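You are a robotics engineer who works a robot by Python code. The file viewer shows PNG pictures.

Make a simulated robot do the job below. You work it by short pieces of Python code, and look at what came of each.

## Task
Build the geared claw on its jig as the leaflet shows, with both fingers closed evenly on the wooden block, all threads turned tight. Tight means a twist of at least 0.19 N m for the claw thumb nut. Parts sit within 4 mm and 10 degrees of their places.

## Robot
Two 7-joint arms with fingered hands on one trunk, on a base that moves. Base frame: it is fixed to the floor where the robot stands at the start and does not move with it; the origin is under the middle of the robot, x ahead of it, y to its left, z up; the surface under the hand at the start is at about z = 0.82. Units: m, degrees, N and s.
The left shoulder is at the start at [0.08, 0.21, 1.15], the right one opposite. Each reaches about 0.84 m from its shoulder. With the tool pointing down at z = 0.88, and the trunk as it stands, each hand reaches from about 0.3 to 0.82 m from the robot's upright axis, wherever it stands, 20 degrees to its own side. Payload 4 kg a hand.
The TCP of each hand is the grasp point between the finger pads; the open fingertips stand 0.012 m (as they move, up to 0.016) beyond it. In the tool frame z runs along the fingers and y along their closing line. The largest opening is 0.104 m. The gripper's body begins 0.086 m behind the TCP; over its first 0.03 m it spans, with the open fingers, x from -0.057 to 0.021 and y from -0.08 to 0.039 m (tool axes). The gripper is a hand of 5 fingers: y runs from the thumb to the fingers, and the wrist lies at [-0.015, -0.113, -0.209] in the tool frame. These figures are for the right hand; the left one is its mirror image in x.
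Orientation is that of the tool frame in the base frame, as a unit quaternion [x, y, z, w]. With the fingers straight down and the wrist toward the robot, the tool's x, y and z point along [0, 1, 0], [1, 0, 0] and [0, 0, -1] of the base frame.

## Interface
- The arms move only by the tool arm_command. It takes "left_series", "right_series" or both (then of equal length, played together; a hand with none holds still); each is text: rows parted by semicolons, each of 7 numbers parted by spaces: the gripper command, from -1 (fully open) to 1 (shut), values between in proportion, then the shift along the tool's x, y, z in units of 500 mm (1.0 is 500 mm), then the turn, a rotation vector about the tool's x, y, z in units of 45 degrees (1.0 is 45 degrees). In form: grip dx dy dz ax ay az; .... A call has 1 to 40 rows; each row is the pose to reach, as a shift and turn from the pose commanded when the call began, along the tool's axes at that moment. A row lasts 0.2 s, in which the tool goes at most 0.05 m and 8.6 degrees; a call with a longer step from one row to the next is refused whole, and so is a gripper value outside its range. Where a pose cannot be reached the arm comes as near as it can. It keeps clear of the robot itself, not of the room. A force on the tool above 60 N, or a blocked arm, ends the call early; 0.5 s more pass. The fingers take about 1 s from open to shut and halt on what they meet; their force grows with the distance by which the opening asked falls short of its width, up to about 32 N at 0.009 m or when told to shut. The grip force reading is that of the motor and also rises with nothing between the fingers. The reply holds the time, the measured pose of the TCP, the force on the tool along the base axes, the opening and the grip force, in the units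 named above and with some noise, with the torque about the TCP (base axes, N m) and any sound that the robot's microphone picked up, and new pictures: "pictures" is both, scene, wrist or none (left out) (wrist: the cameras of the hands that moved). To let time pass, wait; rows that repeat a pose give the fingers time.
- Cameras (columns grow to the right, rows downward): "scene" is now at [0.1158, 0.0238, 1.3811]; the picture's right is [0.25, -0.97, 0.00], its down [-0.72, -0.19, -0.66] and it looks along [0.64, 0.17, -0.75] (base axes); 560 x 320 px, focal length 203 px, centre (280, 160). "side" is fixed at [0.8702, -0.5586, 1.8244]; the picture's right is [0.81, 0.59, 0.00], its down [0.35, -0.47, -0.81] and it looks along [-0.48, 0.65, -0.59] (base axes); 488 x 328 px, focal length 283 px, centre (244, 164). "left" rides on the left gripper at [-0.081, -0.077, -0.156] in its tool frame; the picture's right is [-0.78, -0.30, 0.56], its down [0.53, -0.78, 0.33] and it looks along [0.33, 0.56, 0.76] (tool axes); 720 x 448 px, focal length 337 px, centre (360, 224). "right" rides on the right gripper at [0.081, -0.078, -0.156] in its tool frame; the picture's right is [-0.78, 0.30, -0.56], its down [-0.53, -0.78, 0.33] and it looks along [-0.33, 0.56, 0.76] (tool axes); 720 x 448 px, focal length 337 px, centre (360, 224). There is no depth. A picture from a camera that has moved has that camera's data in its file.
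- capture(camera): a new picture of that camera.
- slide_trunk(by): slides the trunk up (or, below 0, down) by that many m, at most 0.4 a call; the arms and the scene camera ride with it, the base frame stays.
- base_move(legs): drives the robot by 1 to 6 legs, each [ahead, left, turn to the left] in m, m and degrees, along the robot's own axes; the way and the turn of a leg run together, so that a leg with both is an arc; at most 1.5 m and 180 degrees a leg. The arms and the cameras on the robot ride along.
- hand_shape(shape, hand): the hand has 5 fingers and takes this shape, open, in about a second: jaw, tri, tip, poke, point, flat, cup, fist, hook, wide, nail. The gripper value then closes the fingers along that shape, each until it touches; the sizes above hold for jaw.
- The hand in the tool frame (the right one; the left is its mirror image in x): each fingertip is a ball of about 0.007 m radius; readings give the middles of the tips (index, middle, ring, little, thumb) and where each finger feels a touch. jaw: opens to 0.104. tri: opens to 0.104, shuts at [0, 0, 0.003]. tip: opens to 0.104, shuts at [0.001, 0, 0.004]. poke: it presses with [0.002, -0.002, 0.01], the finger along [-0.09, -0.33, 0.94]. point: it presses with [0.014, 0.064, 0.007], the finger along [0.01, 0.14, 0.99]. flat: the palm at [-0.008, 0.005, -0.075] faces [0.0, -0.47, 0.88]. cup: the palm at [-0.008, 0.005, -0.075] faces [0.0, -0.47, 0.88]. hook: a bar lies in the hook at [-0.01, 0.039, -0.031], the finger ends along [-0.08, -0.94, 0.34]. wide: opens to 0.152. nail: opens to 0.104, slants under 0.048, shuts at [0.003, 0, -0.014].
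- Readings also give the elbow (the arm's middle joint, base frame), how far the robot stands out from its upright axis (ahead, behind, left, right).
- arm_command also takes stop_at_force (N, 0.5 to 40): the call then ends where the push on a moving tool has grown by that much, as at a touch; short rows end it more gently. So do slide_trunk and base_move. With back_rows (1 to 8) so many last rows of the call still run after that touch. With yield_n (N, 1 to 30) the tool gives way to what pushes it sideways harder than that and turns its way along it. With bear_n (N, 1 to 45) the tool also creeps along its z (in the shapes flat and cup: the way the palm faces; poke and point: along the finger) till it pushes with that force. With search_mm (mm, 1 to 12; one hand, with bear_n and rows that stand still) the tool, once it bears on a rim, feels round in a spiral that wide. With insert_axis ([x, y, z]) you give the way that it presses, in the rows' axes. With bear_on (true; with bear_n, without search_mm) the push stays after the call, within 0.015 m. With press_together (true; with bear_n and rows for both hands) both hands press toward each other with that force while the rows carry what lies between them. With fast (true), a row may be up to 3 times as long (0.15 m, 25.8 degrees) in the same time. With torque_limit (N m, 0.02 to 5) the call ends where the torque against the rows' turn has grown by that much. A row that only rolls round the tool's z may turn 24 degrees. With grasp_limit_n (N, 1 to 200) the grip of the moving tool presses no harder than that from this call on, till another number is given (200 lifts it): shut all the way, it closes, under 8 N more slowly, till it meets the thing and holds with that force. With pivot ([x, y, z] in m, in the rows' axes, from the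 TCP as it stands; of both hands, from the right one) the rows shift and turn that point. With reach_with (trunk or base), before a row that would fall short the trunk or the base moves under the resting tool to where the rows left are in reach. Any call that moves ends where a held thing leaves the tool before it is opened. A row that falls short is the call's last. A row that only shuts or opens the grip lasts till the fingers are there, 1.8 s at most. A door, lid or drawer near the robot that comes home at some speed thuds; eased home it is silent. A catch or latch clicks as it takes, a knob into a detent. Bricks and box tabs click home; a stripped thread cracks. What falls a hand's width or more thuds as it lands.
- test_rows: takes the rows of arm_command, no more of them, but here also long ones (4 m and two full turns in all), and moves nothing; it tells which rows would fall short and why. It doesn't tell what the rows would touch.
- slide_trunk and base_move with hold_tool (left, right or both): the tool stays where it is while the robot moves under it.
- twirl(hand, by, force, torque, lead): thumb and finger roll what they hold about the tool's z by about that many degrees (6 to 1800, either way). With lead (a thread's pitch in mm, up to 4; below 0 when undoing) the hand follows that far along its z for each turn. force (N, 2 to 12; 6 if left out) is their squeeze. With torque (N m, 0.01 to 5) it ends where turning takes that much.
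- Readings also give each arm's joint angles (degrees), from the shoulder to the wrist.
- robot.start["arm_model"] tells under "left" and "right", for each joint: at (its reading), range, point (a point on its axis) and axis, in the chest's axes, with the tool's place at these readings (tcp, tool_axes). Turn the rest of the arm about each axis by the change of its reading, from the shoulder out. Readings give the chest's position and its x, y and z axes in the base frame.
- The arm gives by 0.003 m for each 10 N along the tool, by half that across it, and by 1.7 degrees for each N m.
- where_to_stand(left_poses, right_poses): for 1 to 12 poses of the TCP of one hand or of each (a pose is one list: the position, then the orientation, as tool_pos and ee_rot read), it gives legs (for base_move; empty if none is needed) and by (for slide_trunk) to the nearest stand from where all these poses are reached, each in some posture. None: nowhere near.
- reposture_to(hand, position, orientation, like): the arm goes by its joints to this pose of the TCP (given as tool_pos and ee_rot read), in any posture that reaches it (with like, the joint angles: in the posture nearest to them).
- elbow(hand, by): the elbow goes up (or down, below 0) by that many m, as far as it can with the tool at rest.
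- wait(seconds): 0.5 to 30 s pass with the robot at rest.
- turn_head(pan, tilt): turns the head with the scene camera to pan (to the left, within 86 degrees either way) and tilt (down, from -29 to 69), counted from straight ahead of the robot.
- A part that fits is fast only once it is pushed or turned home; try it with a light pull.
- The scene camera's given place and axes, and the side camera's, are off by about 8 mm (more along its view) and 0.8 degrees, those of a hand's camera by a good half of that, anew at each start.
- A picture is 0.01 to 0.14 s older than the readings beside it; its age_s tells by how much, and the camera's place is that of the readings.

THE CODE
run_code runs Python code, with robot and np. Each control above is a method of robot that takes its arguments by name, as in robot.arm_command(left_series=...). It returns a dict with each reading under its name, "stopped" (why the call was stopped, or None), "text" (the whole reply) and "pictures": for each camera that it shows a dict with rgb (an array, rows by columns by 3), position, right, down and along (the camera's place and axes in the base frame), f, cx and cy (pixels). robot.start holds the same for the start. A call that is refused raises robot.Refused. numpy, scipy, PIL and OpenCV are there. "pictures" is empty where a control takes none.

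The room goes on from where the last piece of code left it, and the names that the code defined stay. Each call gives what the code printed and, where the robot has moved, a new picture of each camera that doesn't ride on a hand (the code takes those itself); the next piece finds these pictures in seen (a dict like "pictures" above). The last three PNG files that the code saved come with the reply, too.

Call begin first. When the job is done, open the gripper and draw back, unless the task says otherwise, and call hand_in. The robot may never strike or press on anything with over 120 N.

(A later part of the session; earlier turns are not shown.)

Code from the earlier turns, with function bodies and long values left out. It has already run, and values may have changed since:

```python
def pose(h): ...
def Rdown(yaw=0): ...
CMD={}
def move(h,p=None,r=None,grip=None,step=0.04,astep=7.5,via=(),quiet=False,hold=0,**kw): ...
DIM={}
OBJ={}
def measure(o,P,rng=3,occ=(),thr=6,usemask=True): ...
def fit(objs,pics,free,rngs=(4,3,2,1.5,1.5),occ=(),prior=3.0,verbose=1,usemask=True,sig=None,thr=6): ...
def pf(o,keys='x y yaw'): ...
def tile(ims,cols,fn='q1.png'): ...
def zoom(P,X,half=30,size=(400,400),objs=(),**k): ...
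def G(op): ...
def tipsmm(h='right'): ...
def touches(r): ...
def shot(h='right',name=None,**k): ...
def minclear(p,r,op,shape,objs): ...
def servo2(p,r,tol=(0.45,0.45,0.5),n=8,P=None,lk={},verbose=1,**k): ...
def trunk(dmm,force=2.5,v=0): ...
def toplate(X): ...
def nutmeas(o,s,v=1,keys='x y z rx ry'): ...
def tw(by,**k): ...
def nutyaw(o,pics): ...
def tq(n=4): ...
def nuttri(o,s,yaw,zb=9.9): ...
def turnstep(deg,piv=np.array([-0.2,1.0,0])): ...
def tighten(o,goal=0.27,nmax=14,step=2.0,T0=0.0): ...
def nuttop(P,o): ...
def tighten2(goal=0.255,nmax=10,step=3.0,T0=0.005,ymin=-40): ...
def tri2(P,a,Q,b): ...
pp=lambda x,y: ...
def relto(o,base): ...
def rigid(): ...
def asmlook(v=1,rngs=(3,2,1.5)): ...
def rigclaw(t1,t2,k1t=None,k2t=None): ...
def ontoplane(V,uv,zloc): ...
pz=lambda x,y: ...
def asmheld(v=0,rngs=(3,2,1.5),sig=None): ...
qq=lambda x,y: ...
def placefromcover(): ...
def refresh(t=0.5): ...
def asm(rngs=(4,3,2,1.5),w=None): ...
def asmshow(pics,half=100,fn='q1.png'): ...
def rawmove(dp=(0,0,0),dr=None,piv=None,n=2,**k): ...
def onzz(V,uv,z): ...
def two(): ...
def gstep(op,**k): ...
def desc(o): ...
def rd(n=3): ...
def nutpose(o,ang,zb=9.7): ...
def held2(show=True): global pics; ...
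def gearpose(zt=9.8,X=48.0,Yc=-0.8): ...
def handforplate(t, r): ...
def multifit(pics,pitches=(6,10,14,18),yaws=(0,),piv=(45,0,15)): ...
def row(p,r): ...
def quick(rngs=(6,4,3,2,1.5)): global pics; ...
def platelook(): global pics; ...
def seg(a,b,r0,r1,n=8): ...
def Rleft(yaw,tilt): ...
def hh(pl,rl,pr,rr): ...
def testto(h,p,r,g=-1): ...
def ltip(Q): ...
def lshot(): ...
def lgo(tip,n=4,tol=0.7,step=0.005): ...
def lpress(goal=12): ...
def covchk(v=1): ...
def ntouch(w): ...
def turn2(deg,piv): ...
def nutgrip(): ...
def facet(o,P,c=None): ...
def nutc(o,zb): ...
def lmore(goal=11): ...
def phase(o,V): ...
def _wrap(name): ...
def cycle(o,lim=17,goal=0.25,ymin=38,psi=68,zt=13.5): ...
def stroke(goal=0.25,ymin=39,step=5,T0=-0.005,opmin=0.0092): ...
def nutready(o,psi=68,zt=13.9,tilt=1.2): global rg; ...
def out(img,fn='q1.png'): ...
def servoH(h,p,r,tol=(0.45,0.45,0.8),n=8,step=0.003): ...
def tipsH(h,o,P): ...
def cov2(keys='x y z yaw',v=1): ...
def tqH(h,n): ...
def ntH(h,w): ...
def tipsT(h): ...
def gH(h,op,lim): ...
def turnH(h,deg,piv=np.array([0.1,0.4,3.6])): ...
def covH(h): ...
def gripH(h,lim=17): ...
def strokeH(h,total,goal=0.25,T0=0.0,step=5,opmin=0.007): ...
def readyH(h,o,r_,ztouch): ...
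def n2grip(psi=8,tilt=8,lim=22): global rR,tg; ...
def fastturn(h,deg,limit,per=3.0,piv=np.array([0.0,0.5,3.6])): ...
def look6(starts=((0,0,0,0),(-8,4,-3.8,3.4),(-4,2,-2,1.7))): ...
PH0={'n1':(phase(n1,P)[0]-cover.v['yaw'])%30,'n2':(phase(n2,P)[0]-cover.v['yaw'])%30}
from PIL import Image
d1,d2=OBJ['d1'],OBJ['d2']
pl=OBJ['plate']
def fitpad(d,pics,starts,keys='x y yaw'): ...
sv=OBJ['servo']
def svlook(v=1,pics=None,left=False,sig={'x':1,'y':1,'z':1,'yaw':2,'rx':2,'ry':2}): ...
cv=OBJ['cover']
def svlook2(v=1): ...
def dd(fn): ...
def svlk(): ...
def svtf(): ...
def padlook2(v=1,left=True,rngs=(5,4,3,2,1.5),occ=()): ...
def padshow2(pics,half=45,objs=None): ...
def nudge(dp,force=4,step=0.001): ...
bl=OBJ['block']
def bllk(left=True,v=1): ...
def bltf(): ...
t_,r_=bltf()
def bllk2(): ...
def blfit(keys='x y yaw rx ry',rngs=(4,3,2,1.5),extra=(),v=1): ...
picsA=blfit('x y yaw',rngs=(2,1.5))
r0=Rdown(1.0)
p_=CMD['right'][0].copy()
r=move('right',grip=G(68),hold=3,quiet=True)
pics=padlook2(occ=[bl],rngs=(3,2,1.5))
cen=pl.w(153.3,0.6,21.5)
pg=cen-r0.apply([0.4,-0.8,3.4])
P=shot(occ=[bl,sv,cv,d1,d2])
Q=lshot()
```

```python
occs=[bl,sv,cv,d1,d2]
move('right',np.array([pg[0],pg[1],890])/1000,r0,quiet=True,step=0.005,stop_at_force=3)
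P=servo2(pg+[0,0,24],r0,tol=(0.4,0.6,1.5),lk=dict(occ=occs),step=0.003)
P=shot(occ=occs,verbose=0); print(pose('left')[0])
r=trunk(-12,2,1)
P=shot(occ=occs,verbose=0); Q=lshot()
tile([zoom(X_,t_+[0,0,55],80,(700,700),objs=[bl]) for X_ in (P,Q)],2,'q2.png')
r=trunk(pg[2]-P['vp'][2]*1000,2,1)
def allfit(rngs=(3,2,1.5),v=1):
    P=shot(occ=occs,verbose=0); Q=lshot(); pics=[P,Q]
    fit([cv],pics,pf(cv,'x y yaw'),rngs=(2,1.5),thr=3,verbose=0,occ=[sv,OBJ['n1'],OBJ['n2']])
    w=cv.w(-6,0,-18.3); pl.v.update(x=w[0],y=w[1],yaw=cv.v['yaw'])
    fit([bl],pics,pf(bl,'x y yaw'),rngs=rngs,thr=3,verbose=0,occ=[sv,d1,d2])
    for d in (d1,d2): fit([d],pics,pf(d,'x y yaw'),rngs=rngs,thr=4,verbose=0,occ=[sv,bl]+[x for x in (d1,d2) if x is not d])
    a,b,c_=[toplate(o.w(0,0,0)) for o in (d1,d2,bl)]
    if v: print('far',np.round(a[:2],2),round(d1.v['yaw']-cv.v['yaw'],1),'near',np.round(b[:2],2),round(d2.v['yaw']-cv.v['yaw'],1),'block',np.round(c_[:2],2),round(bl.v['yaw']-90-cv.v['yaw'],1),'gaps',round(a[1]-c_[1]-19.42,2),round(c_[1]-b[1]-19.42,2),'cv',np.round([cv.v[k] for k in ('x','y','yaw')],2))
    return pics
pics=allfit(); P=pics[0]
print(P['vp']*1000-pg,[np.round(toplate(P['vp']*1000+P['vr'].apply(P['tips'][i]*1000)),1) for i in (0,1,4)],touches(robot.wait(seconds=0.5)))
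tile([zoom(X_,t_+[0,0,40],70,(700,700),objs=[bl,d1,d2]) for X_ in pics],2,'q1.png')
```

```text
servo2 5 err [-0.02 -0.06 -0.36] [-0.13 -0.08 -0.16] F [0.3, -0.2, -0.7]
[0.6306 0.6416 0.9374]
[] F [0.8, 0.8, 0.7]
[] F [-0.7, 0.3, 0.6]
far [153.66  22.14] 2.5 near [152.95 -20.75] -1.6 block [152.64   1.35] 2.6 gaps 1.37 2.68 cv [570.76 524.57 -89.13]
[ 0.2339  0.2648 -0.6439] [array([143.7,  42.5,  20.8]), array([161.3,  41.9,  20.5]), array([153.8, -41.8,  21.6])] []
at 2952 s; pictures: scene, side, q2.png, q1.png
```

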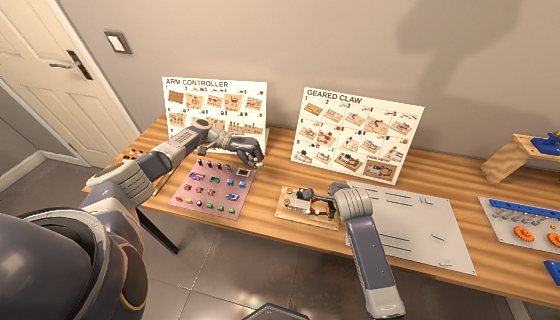

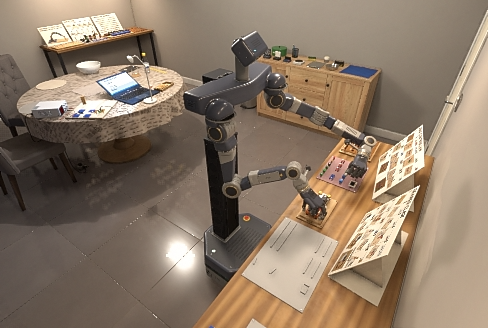

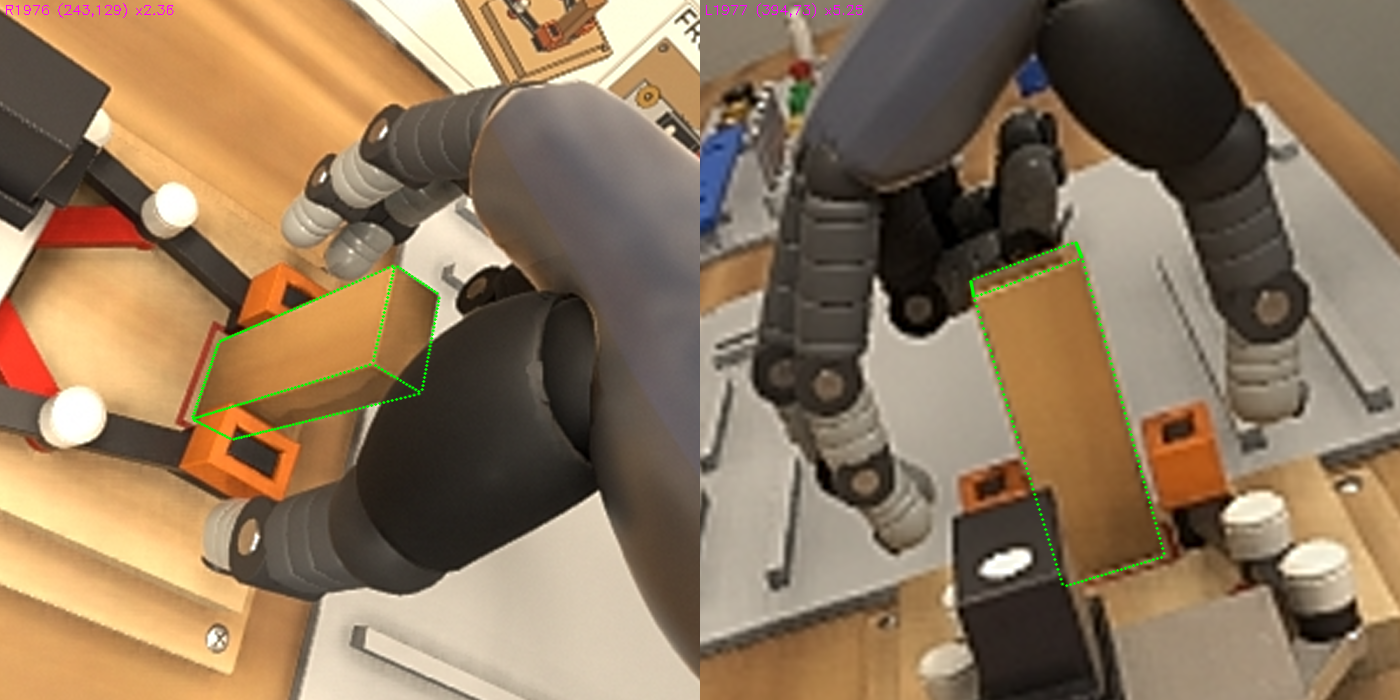

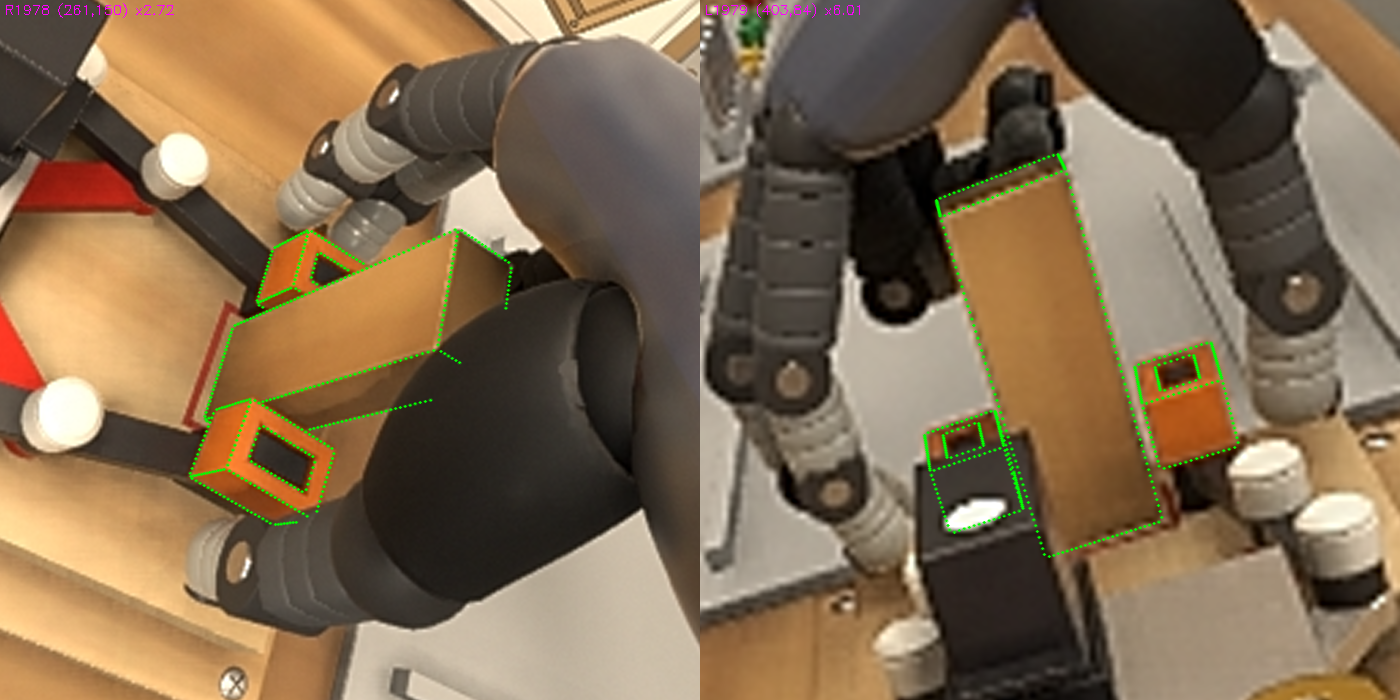

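```python
for op in (62,58,54.5):
    r=move('right',grip=G(op),hold=3,quiet=True,grasp_limit_n=3)
    print(op,r['right_opening'],r['right_grasp_force'],r['right_force'],touches(r))
    pics=allfit(rngs=(4,3,2,1.5)); P=pics[0]
    print('   tips',[np.round(toplate(P['vp']*1000+P['vr'].apply(P['tips'][i]*1000)),1) for i in (0,1,4)])
tile([zoom(X_,t_+[0,0,35],55,(700,600),objs=o_) for X_ in pics for o_ in ([bl,d1,d2],[])],2,'q1.png')
```

```text
62 0.062 0.1 [0.2, -0.2, -0.1] []
far [153.68  22.15] 2.5 near [152.97 -20.76] -1.7 block [152.64   1.34] 2.6 gaps 1.39 2.68 cv [570.75 524.56 -89.13]
   tips [array([144.6,  40.9,  20.7]), array([160.6,  39.5,  20.2]), array([153.4, -37.6,  20.9])]
58 0.0578 0.1 [1.3, 0.2, -0.2] []
far [153.65  22.15] 2.5 near [152.49 -21.44] -2.6 block [152.55   2.18] 1.5 gaps 0.55 4.2 cv [570.75 524.56 -89.13]
   tips [array([144. ,  37.5,  20.3]), array([160.9,  37.5,  21. ]), array([153.5, -35.4,  20.5])]
54.5 0.0545 0.1 [-0.1, -0.7, 0.4] []
far [153.63  22.17] 2.4 near [152.46 -21.07] -0.3 block [152.45   2.52] 1.9 gaps 0.23 4.17 cv [570.74 524.57 -89.12]
   tips [array([144.9,  35.7,  19.6]), array([160.8,  36.8,  20.8]), array([153. , -33.5,  20.8])]
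at 2955 s; pictures: scene, side, q1.png
```

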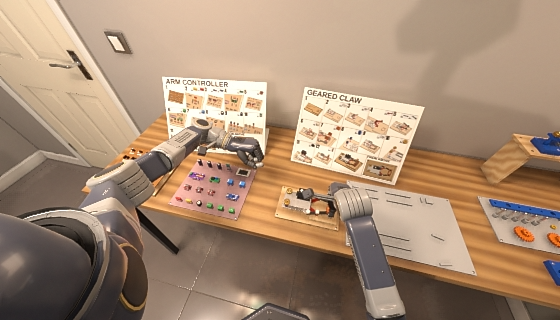

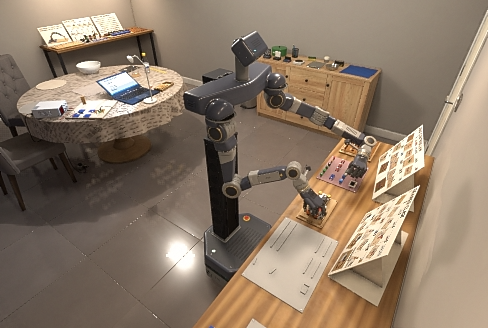

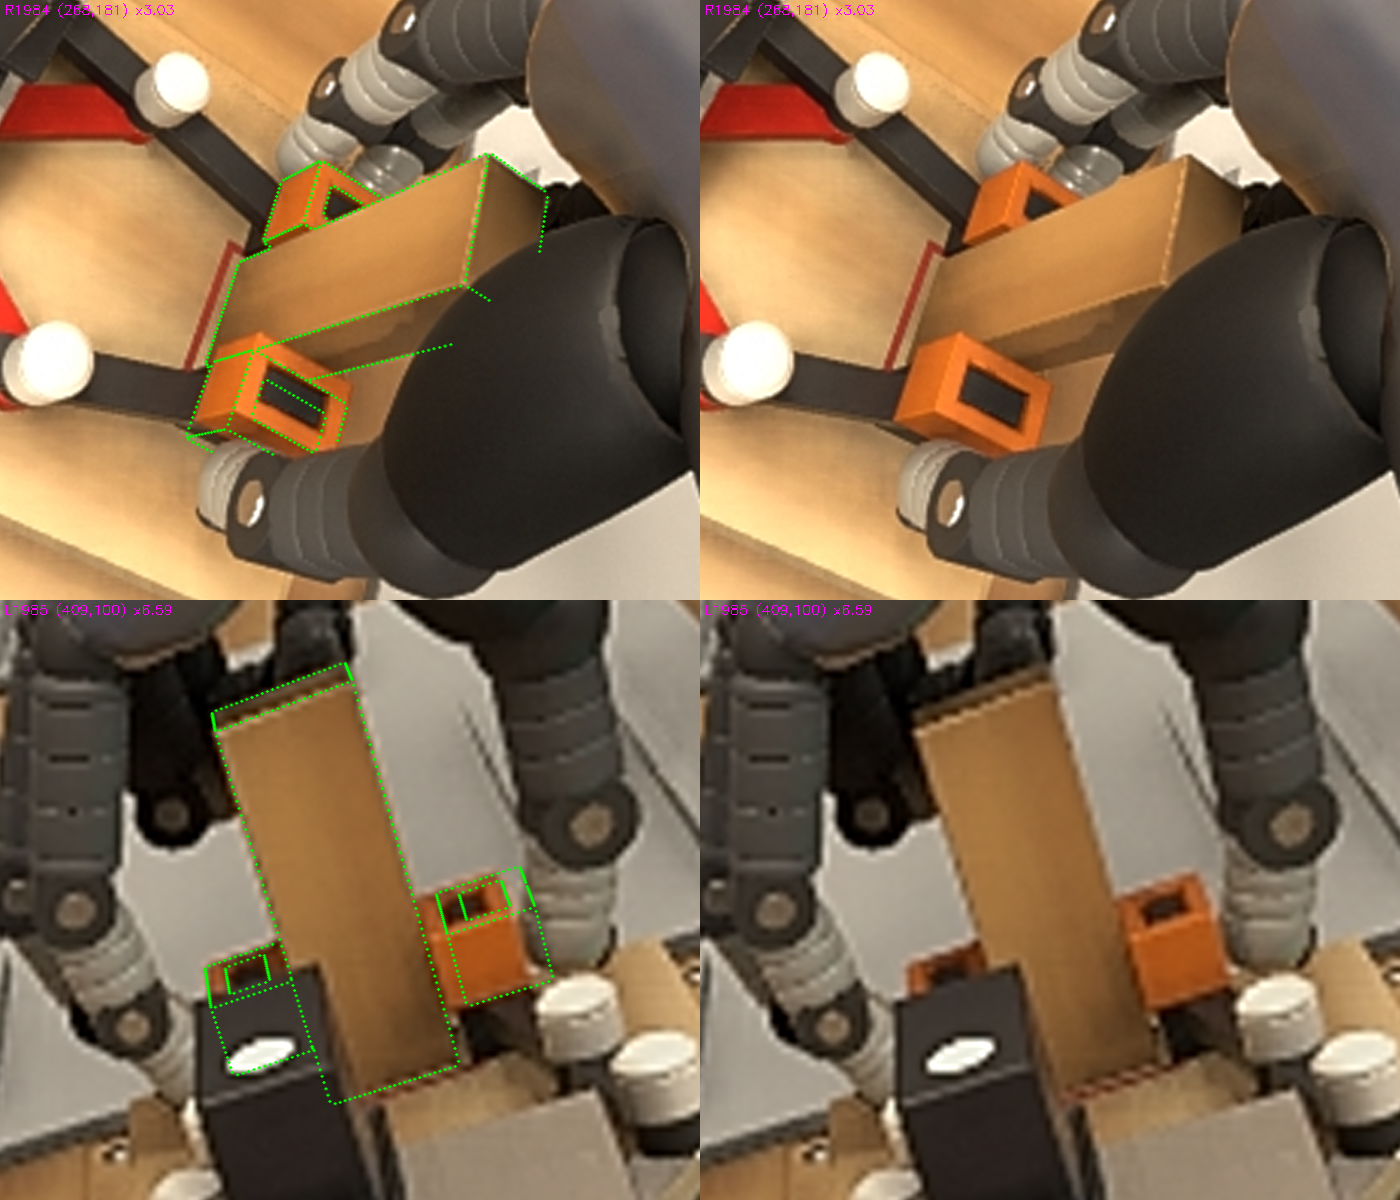

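```python
def seed(Yb=None):
    Yb=toplate(bl.w(0,0,0))[1] if Yb is None else Yb
    for d,s in ((d1,1),(d2,-1)):
        w=pl.w(153.6,Yb+s*19.5,16.8); d.v.update(x=w[0],y=w[1],yaw=pl.v['yaw']+0.5)
seed(); pics=allfit()
r=nudge([-1.8,0,0],force=4)
w=bl.w(-1.2,0,0); bl.v.update(x=w[0],y=w[1]); seed(); pics=allfit(); P=pics[0]
print('   tips',[np.round(toplate(P['vp']*1000+P['vr'].apply(P['tips'][i]*1000)),1) for i in (0,1,4)])
tile([zoom(X_,t_+[0,0,35],55,(700,600),objs=o_) for X_ in pics for o_ in ([bl,d1,d2],[])],2,'q1.png')
```

```text
far [153.63  22.17] 2.5 near [152.51 -17.43] 1.6 block [152.48   2.55] 1.9 gaps 0.2 0.56 cv [570.75 524.57 -89.12]
None F [0.2, 0.2, 0.3] []
far [153.64  20.66] 1.3 near [152.45 -18.84] 0.8 block [152.46   1.23] 1.5 gaps 0.01 0.65 cv [570.75 524.56 -89.14]
   tips [array([145.2,  34.1,  19.8]), array([161.1,  35.2,  20.9]), array([153.3, -35.1,  21. ])]
at 2956 s; pictures: scene, side, q1.png
```

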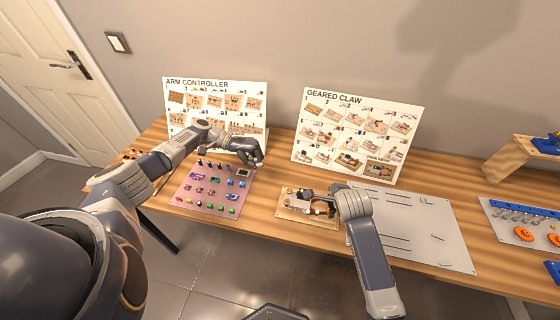

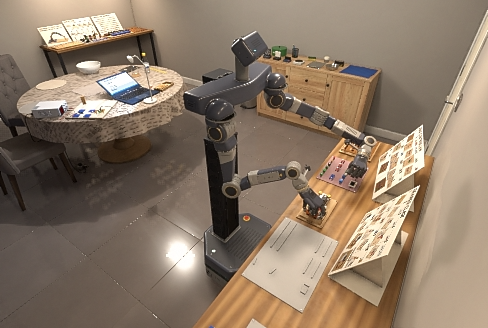

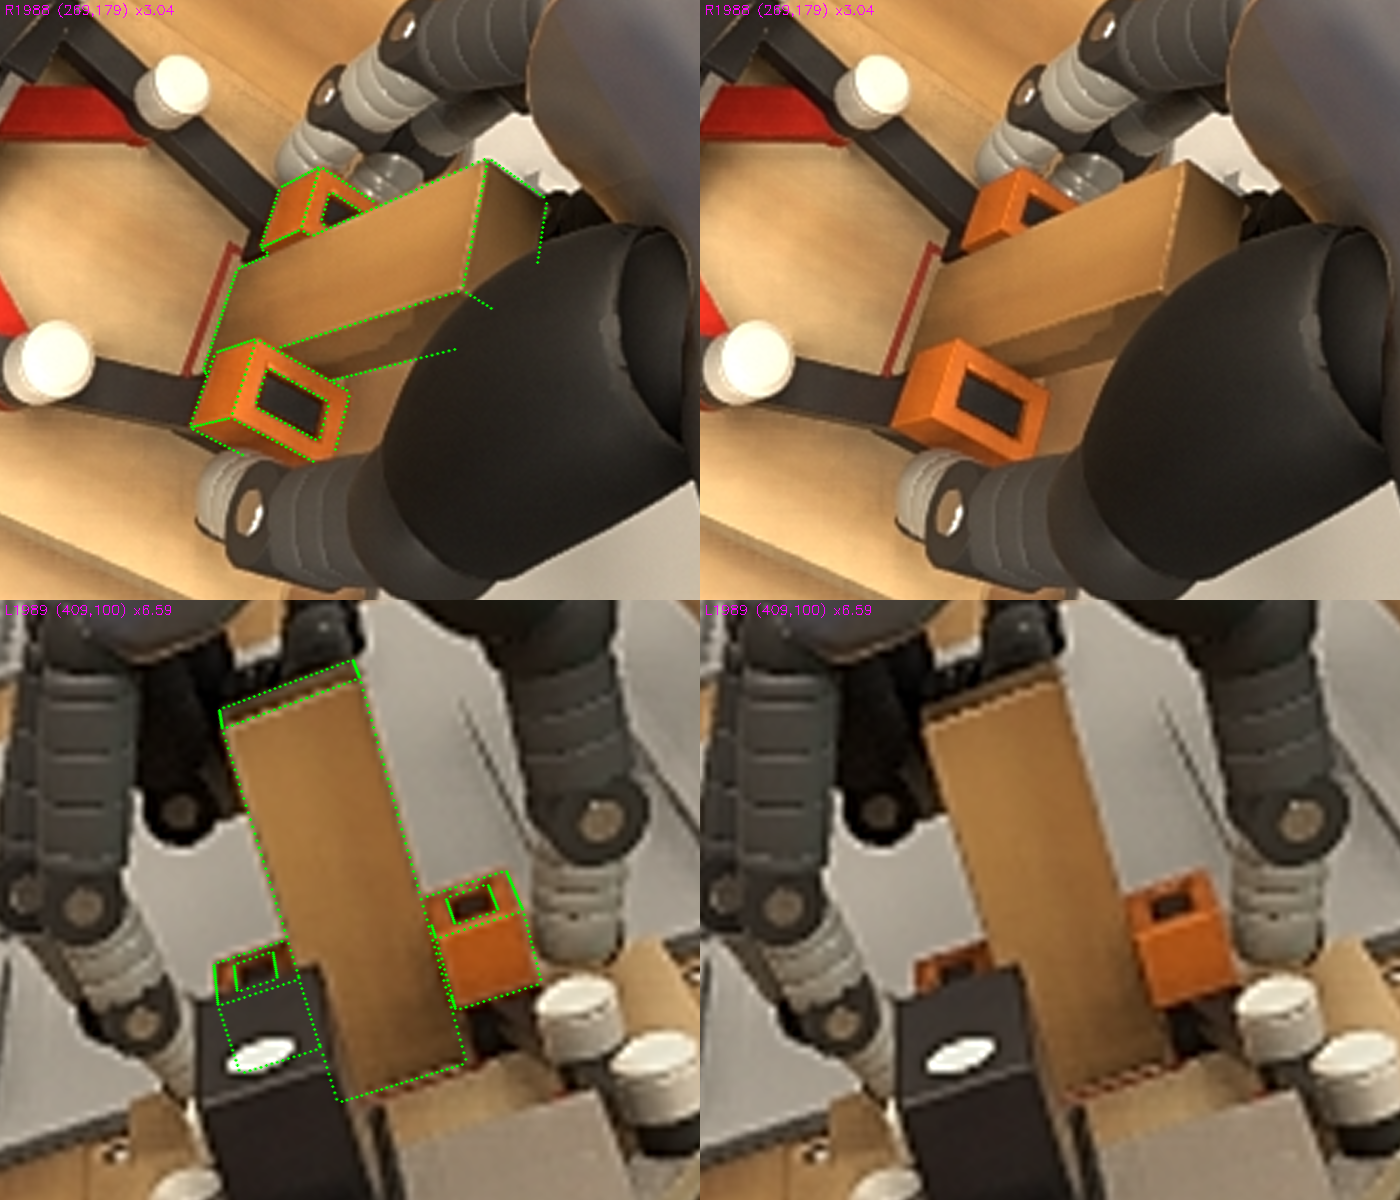

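```python
r=nudge([-0.8,0,0],force=4)
seed(); pics=allfit()
r=move('right',grip=G(51),hold=4,quiet=True,grasp_limit_n=3)
print(r['right_opening'],r['right_grasp_force'],r['right_force'],touches(r))
seed(); pics=allfit(); P=pics[0]
print('   tips',[np.round(toplate(P['vp']*1000+P['vr'].apply(P['tips'][i]*1000)),1) for i in (0,1,4)])
tile([zoom(X_,t_+[0,0,35],55,(700,600),objs=o_) for X_ in pics for o_ in ([bl,d1,d2],[])],2,'q1.png')
```

```text
None F [1.0, -0.2, 0.6] []
far [153.64  20.64] 1.4 near [152.41 -18.88] 0.9 block [152.45   1.18] 1.5 gaps 0.04 0.64 cv [570.73 524.58 -89.12]
0.0523 0.1 [0.1, 0.8, 0.0] ['right_touch: [[0.009, 0.027, 0.0039], [-0.0094, 0.0271, 0.0037], -, -, [0.0005, -0.0273, 0.0028]]']
far [153.75  19.54] 0.5 near [152.22 -19.85] 0.8 block [152.36   0.14] 0.7 gaps -0.02 0.56 cv [570.74 524.57 -89.12]
   tips [array([145.3,  33.1,  20.5]), array([162.8,  33. ,  19.7]), array([152.5, -33.9,  21.4])]
at 2959 s; pictures: scene, side, q1.png
```

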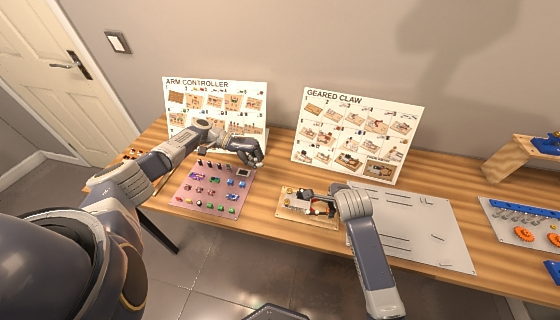

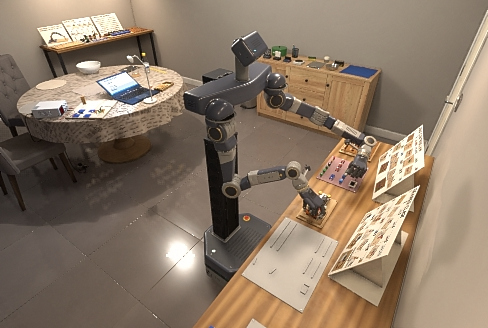

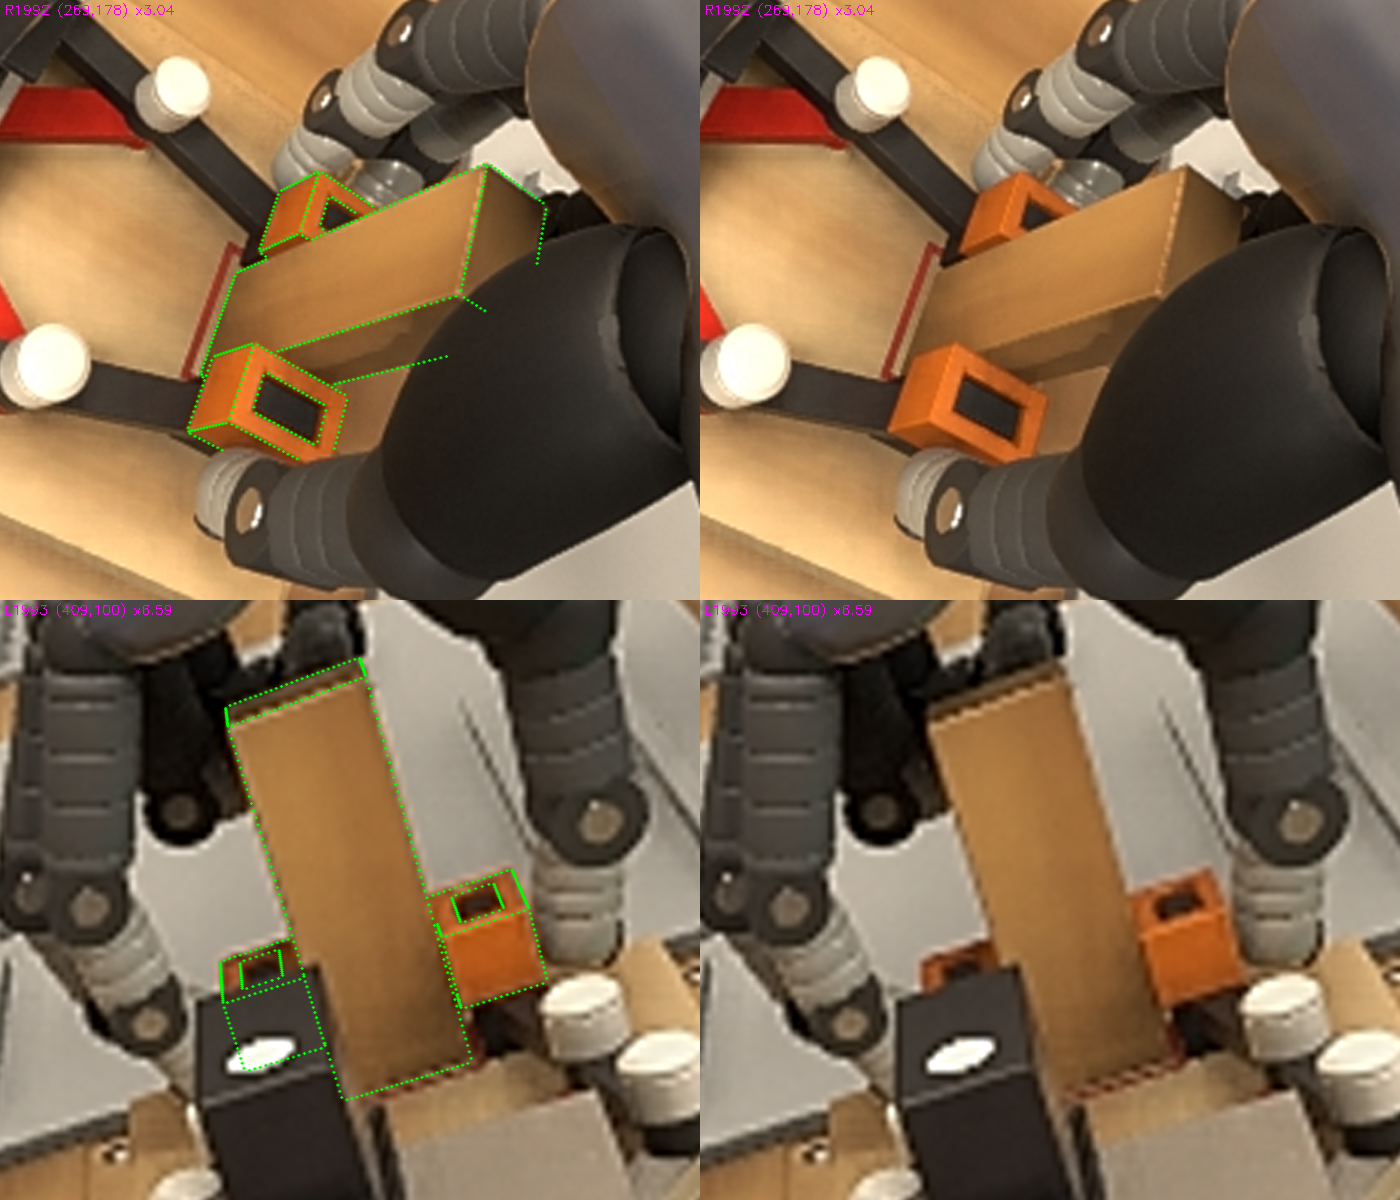

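```python
r=move('right',grip=G(58),hold=3,quiet=True); print(r['right_opening'],touches(r),r['right_tool_pos'])
pics=allfit()
r=move('right',grip=G(70),hold=3,quiet=True); print(r['right_opening'],touches(r),r['right_tool_pos'])
robot.wait(seconds=2); pics=allfit()
r=trunk(25,2,1); pics=allfit()
cp,cr_=CMD['right']; move('right',np.array([cp[0],cp[1],0.945]),cr_,quiet=True,step=0.006,stop_at_force=3)
pics=allfit()
tile([zoom(X_,t_+[0,0,35],55,(700,600),objs=o_) for X_ in pics for o_ in ([bl,d1,d2],[])],2,'q1.png')
```

```text
0.0573 [] [0.5732, 0.3762, 0.8621]
far [153.83  19.87] 0.1 near [152.06 -19.46] 0.6 block [152.27   0.4 ] 0.3 gaps 0.05 0.44 cv [570.76 524.57 -89.13]
0.0701 [] [0.5732, 0.3762, 0.8621]
far [153.83  19.95] 0.3 near [152.06 -19.48] 0.6 block [152.3    0.45] 0.4 gaps 0.07 0.51 cv [570.75 524.57 -89.13]
[] F [0.2, 0.2, -0.4]
far [153.97  20.  ] 0.3 near [152.07 -19.64] 0.4 block [152.16   0.18] 1.2 gaps 0.4 0.41 cv [570.82 524.6  -89.1 ]
far [154.09  19.97] 0.7 near [152.23 -19.7 ] 0.0 block [152.06  -0.03] 0.6 gaps 0.58 0.25 cv [570.88 524.67 -89.09]
at 2968 s; pictures: scene, side, q1.png
```

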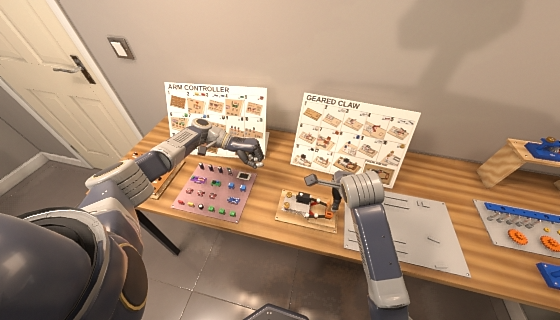

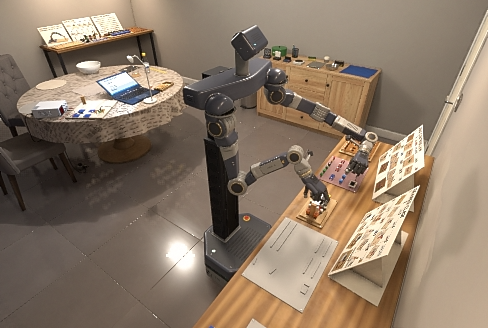

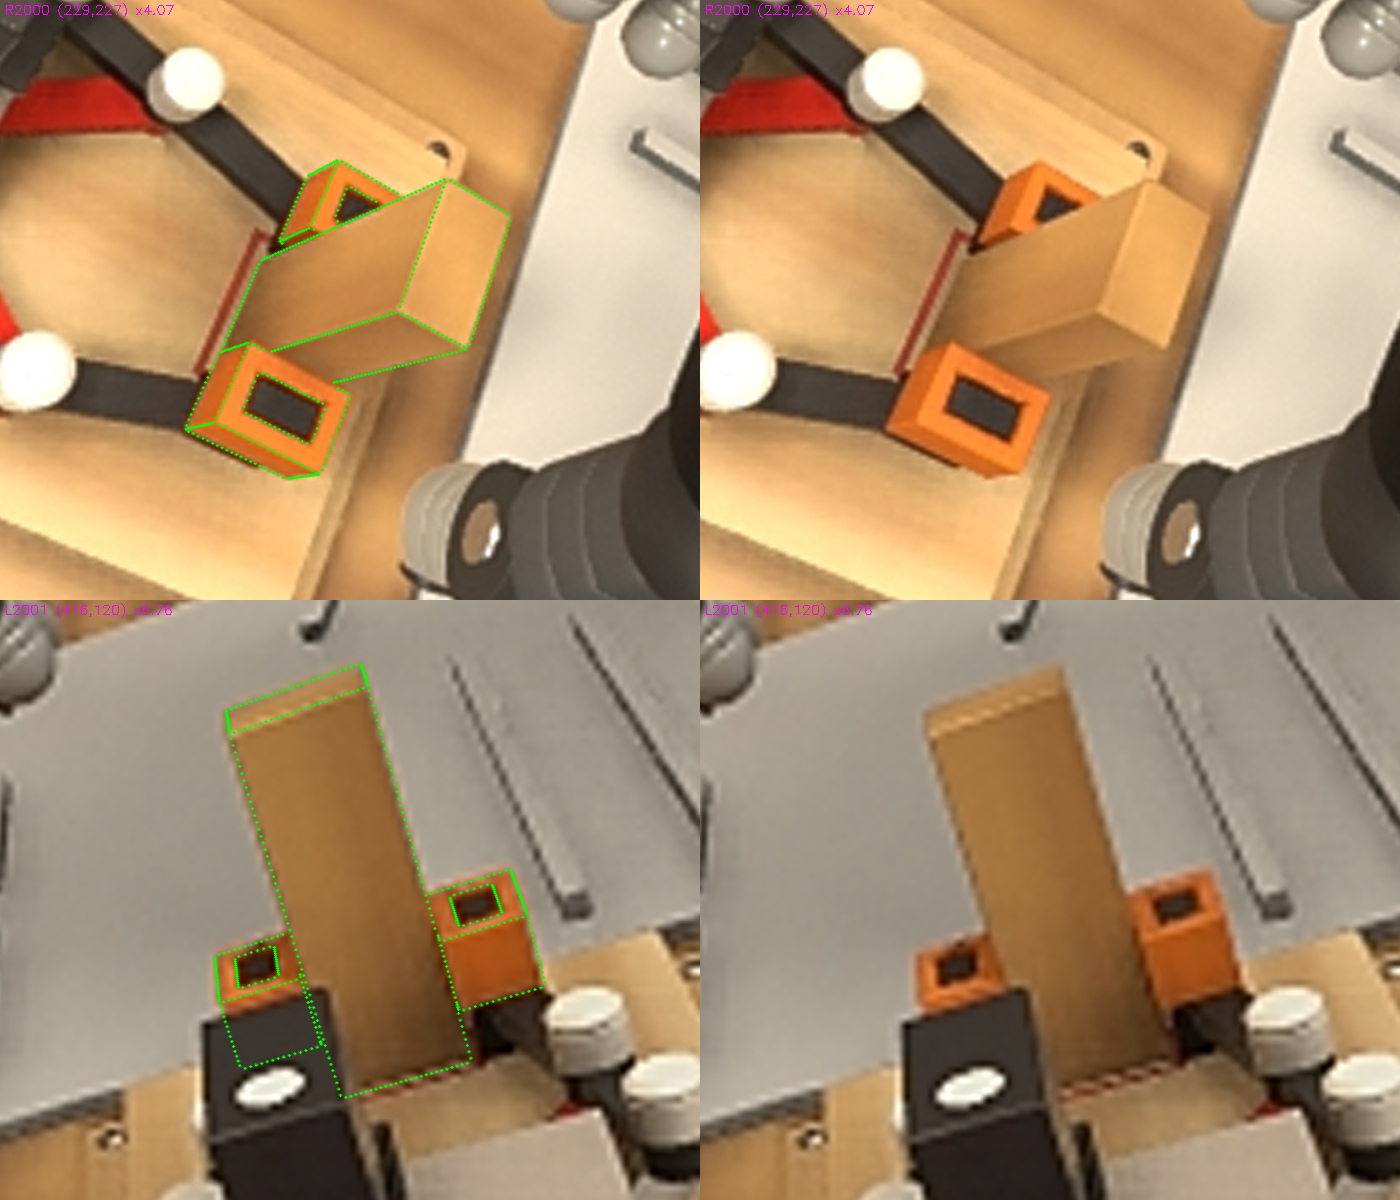

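```python
r=move('right',grip=G(24),hold=2,quiet=True)
move('right',np.array([605,400,945])/1000,Rdown(30),quiet=True,step=0.01)
Pa=shot(occ=occs); Qa=lshot()
move('right',np.array([600,460,945])/1000,Rdown(30),quiet=True,step=0.01)
move('right',np.array([580,487,922])/1000,Rdown(30),quiet=True,step=0.006)
Pb=shot(occ=occs)
fit([cv],[Pa,Pb,Qa],pf(cv,'x y z yaw rx ry'),rngs=(2,1.5),thr=3,verbose=1,occ=[sv,OBJ['n1'],OBJ['n2']])
for n in ('n1','n2'):
    o=OBJ[n]
    fit([o],[Pa,Pb,Qa],pf(o,'x y z'),rngs=(2,1.5),thr=3,verbose=0)
    print(n,np.round([o.v[k] for k in 'xyz'],2),[ (np.round(phase(o,V)[0:2],2), round((phase(o,V)[0]-cv.v['yaw'])%30,1)) for V in (Pb,Pa)],PH0[n])
Image.fromarray(Pa['rgb']).resize((1440,896),Image.LANCZOS).save('q1.png')
Image.fromarray(Pb['rgb']).resize((1440,896),Image.LANCZOS).save('q2.png')
```

```text
loc R2002: edges 975 (0.10) pts 497 (0.13) tool=[606.75 399.32 944.94] sd=[0.04 0.06 0.09] | -meas [-0.4 -0.2  1.2] [-0.03  0.02  0.09] | -cmd [ 1.8 -0.7 -0.1] [-0.11 -0.33  0.09]
loc R2004: edges 722 (0.13) pts 284 (0.15) tool=[581.04 487.53 922.5 ] sd=[0.05 0.08 0.14] | -meas [ 0.2 -0.8  0.3] [ 0.08 -0.07 -0.06] | -cmd [1.  0.5 0.5] [-0.09 -0.37 -0.06]
n=1225 med=0.22 | cover.x=570.82(0.06) cover.y=524.64(0.04) cover.z=855.82(0.07) cover.yaw=-89.00(0.07) cover.rx=0.24(0.10) cover.ry=-0.34(0.19)
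n1 [592.07 525.31 859.19] [(array([21.7 ,  0.31]), np.float64(20.7)), (array([21.9 ,  0.41]), np.float64(20.9))] 21.09926053691575
n2 [548.4  524.46 858.92] [(array([28.5 ,  0.46]), np.float64(27.5)), (array([28.4,  0.4]), np.float64(27.4))] 27.699260536915745
at 2975 s; pictures: scene, side, q1.png, q2.png
```

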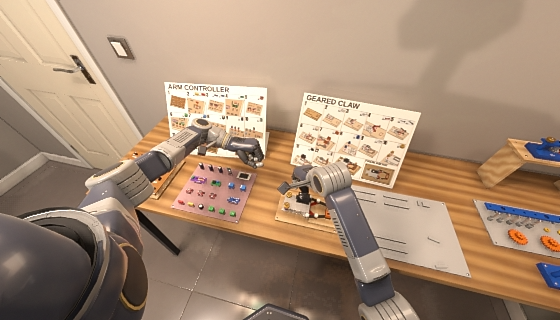

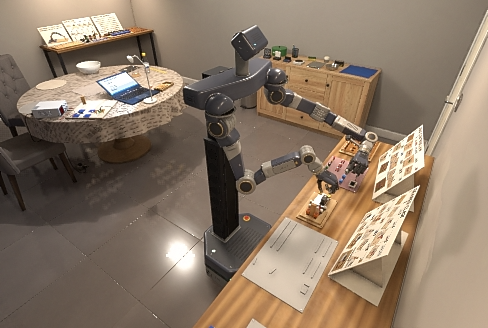

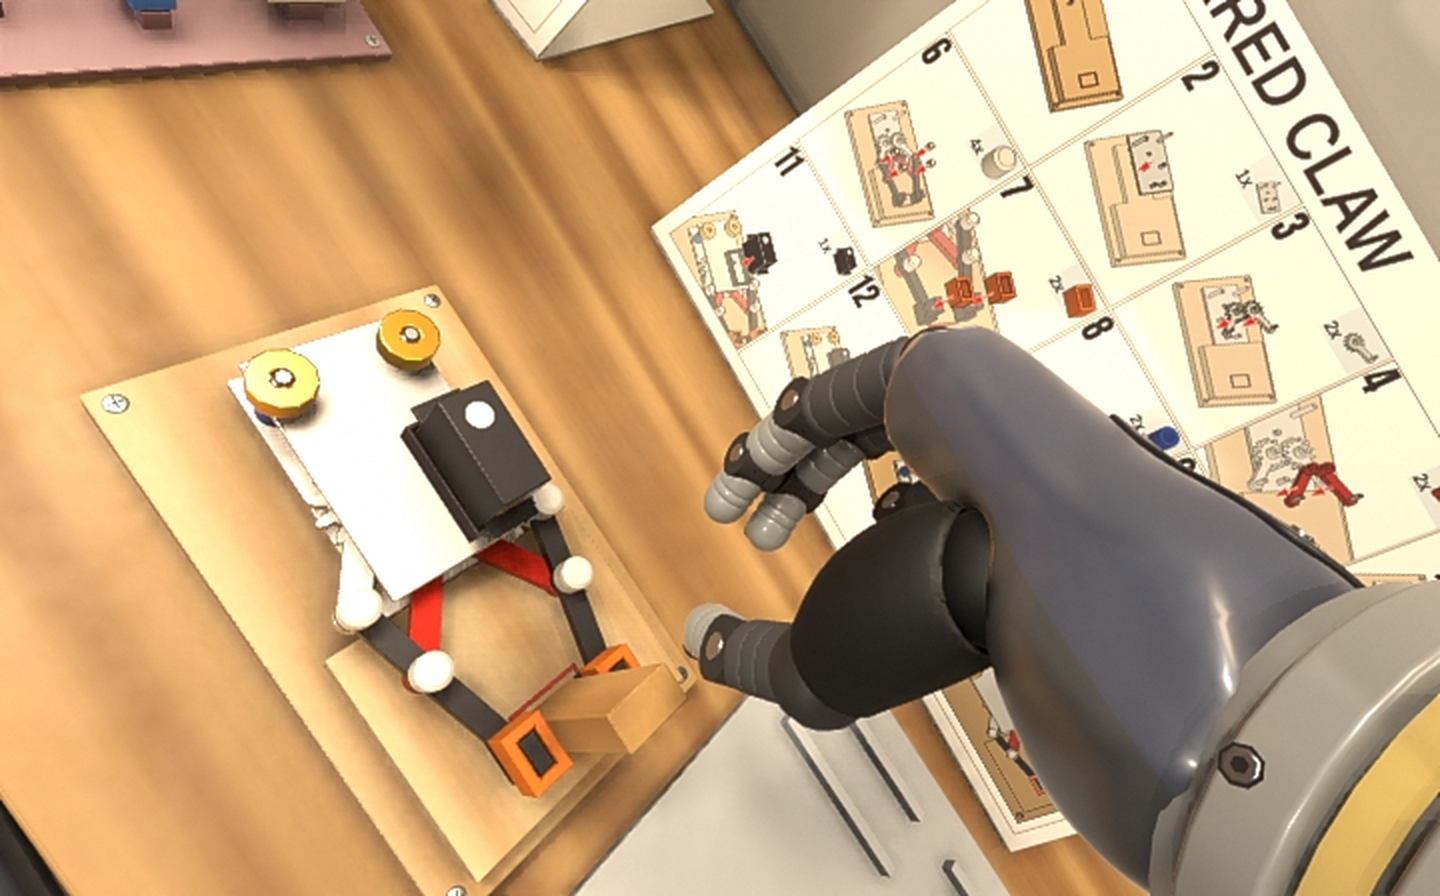

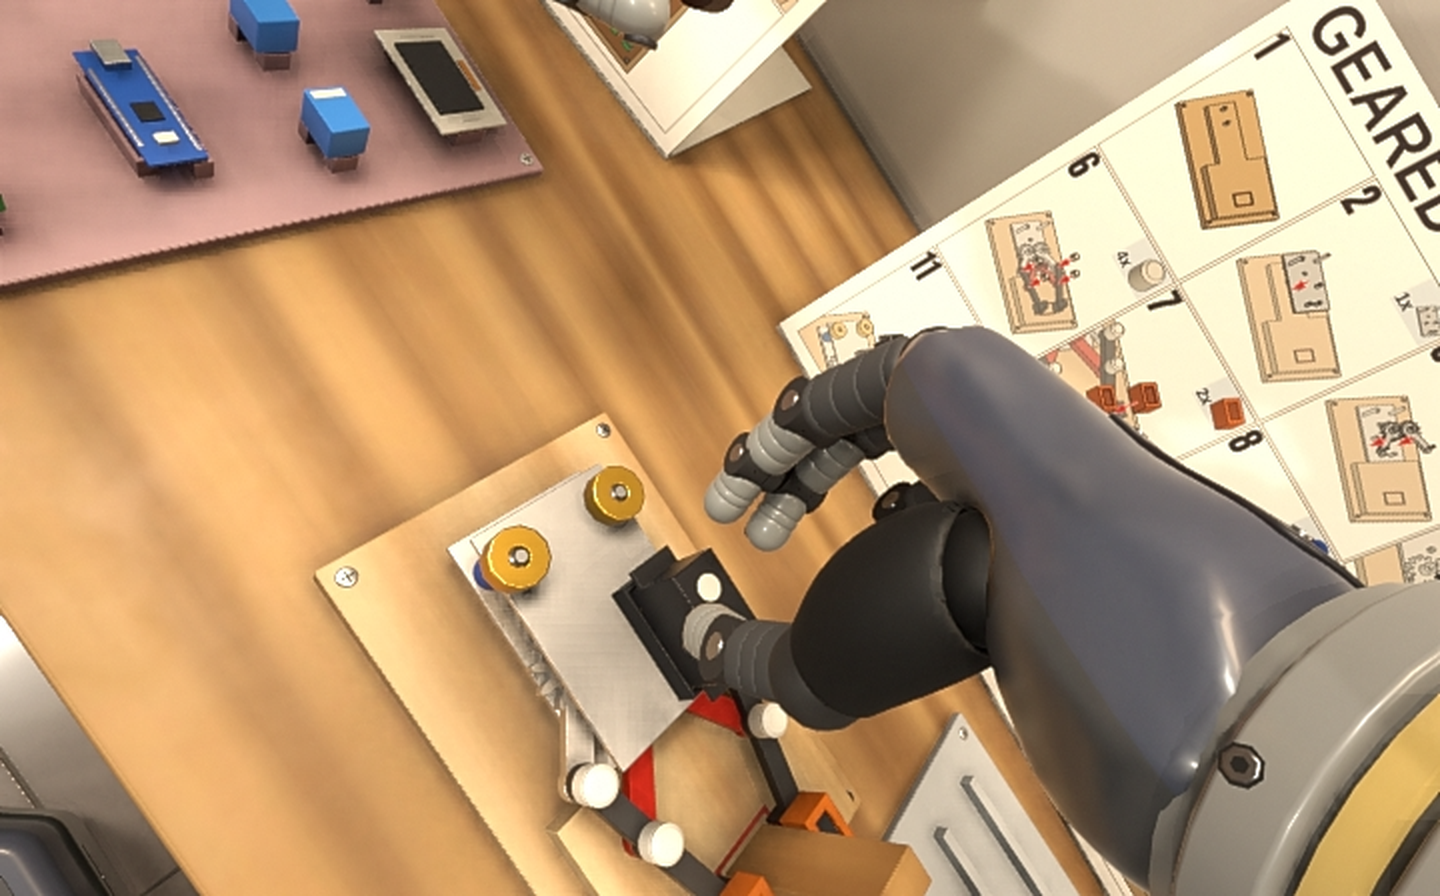

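```python
cv.v.update(rx=0,ry=0,z=855.8)
print(DIM['plate'],DIM['gear'] if 'gear' in DIM else None,DIM['link'] if 'link' in DIM else None)
caps=[OBJ[k] for k in ('c1','c2','c3','c4')]
for c_ in caps: print(c_.name,np.round(toplate(c_.w(0,0,0)),1))
def capfit(pics):
    res={}
    for nm,(x0,y0) in {'gearF':(48,15),'gearN':(48,-15),'linkF':(78,8),'linkN':(78,-8)}.items():
        s=np.sign(y0); best=None
        o=caps[0]; keep=dict(o.v)
        for th in (28,31,34,37):
            w=pl.w(x0+40*np.cos(np.radians(th)),y0+s*40*np.sin(np.radians(th)),16.8); o.v.update(x=w[0],y=w[1],z=w[2],rx=0,ry=0)
            fit([o],pics,pf(o,'x y z'),rngs=(4,3,2,1.5),thr=4,verbose=0,occ=[sv,cv,bl])
            sc=sum(len(measure(o,X,rng=1.0,thr=4,occ=[sv,cv,bl])[0]) for X in pics)
            if best is None or sc>best[0]: best=(sc,toplate(o.w(0,0,0)))
        o.v.update(keep)
        q=best[1]; res[nm]=q
        print(nm,best[0],np.round(q,2),'angle',round(np.degrees(np.arctan2(q[1]-y0,q[0]-x0)),1),'len',round(np.hypot(q[0]-x0,q[1]-y0),1))
    return res
res=capfit([Pa,Pb,Qa,pics[0]])
```

```text
{'t': 4, 'x0': -10.019994564109522, 'x1': 88.03502798322374, 'w': 29.631590697912692, 'hr': 3.4090928727552825, 'h2': 24.023301475827157, 'sx': 5.985689137113401, 'sy': 22.125112444214153, 'sr': 2.872301266928512, 'sh': 33.0, 'gx': 48.02376845754433, 'gy': 15.03354376424828, 'lx': 78.14248896616009, 'ly': 7.998088566940757, 'pr': 2.8045940770026028, 'ph': 14.6} {'t': 5.922144140427815, 'hr': 5.501662811812212, 'hh': 13.062716748092848, 'ir': 3.254467084807608, 'L': 39.90655895463165, 'w': 4.888156706775884, 'er': 5.809313091130854, 'pr': 2.3877960721427924, 'ph': 17.5, 'rr': 11.782356273591448, 'rm': 15, 'ro': 17.254053966315766, 'w0': 2.009877331527653, 'w1': 1.6223418563129621, 'w2': 0.7225273357472259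, 'ph0': 7.550430718404221} {'t': 5.368237875712718, 'hr': 5.919284668849584, 'hh': 13.465072160766956, 'ir': 3.1937832470807175, 'L': 39.97071100378484, 'w': 4.9463900539766135, 'er': 5.9384052577036055, 'pr': 2.3968504326398685, 'ph': 17.5}
c1 [109.6 -32.8  16.9]
c2 [110.5  31.3  16.9]
c3 [ 79.6 -39.8  16.9]
c4 [80.5 38.3 16.9]
gearF 174 [81.58 35.51 16.84] angle 31.4 len 39.3
gearN 303 [ 81.02 -38.19  16.93] angle -35.1 len 40.3
linkF 253 [111.5   28.95  17.04] angle 32.0 len 39.5
linkN 334 [110.7  -30.82  16.99] angle -34.9 len 39.9
at 2975 s; pictures: none, as the robot has not moved
```

```python
c1,c2,c3,c4=caps
for o,nm in ((c1,'linkN'),(c2,'linkF'),(c3,'gearN'),(c4,'gearF')):
    w=pl.w(*res[nm]); o.v.update(x=w[0],y=w[1],z=w[2],rx=0,ry=0)
r9=Rdown(85)
thumb=np.array([0.1,-19.9,3.3])
pg=pl.w(80.3,-55.0,23.0)-r9.apply(thumb)
print(pg)
for dx in (0,6):
    print([minclear(pg+[dx,0,0],r9,24,'tri',[o]) for o in (cv,sv,bl,OBJ['n2'],c1,c3,d2,OBJ['jig'])])
print(testto('right',pg+[0,0,80],r9),testto('right',pg,r9))
```

```text
[518.9054 469.3192 863.8   ]
[(np.float64(7.4), 'cover:middle'), (np.float64(10.9), 'servo:little'), (np.float64(58.7), 'block:thumb'), (np.float64(12.9), 'n2:middle'), (np.float64(22.4), 'c1:thumb'), (np.float64(3.0), 'c3:thumb'), (np.float64(52.3), 'd2:thumb'), (np.float64(10.5), 'jig:tnail')]
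[(np.float64(1.4), 'cover:middle'), (np.float64(6.9), 'servo:little'), (np.float64(54.6), 'block:thumb'), (np.float64(10.2), 'n2:middle'), (np.float64(18.6), 'c1:thumb'), (np.float64(-3.0), 'c3:thumb'), (np.float64(49.6), 'd2:thumb'), (np.float64(10.4), 'jig:tnail')]
every row is in reach
right fingertips at the last pose, as now bent (base frame): [[0.513, 0.489, 0.94], [0.53, 0.487, 0.94], [0.544, 0.46, 0.999], [0.556, 0.458, 1.006], [0.518, 0.449, 0.941]] every row is in reach
right fingertips at the last pose, as now bent (base frame): [[0.513, 0.489, 0.86], [0.531, 0.487, 0.86], [0.544, 0.46, 0.919], [0.556, 0.458, 0.926], [0.518, 0.449, 0.861]]
at 2975 s; pictures: scene, side
```

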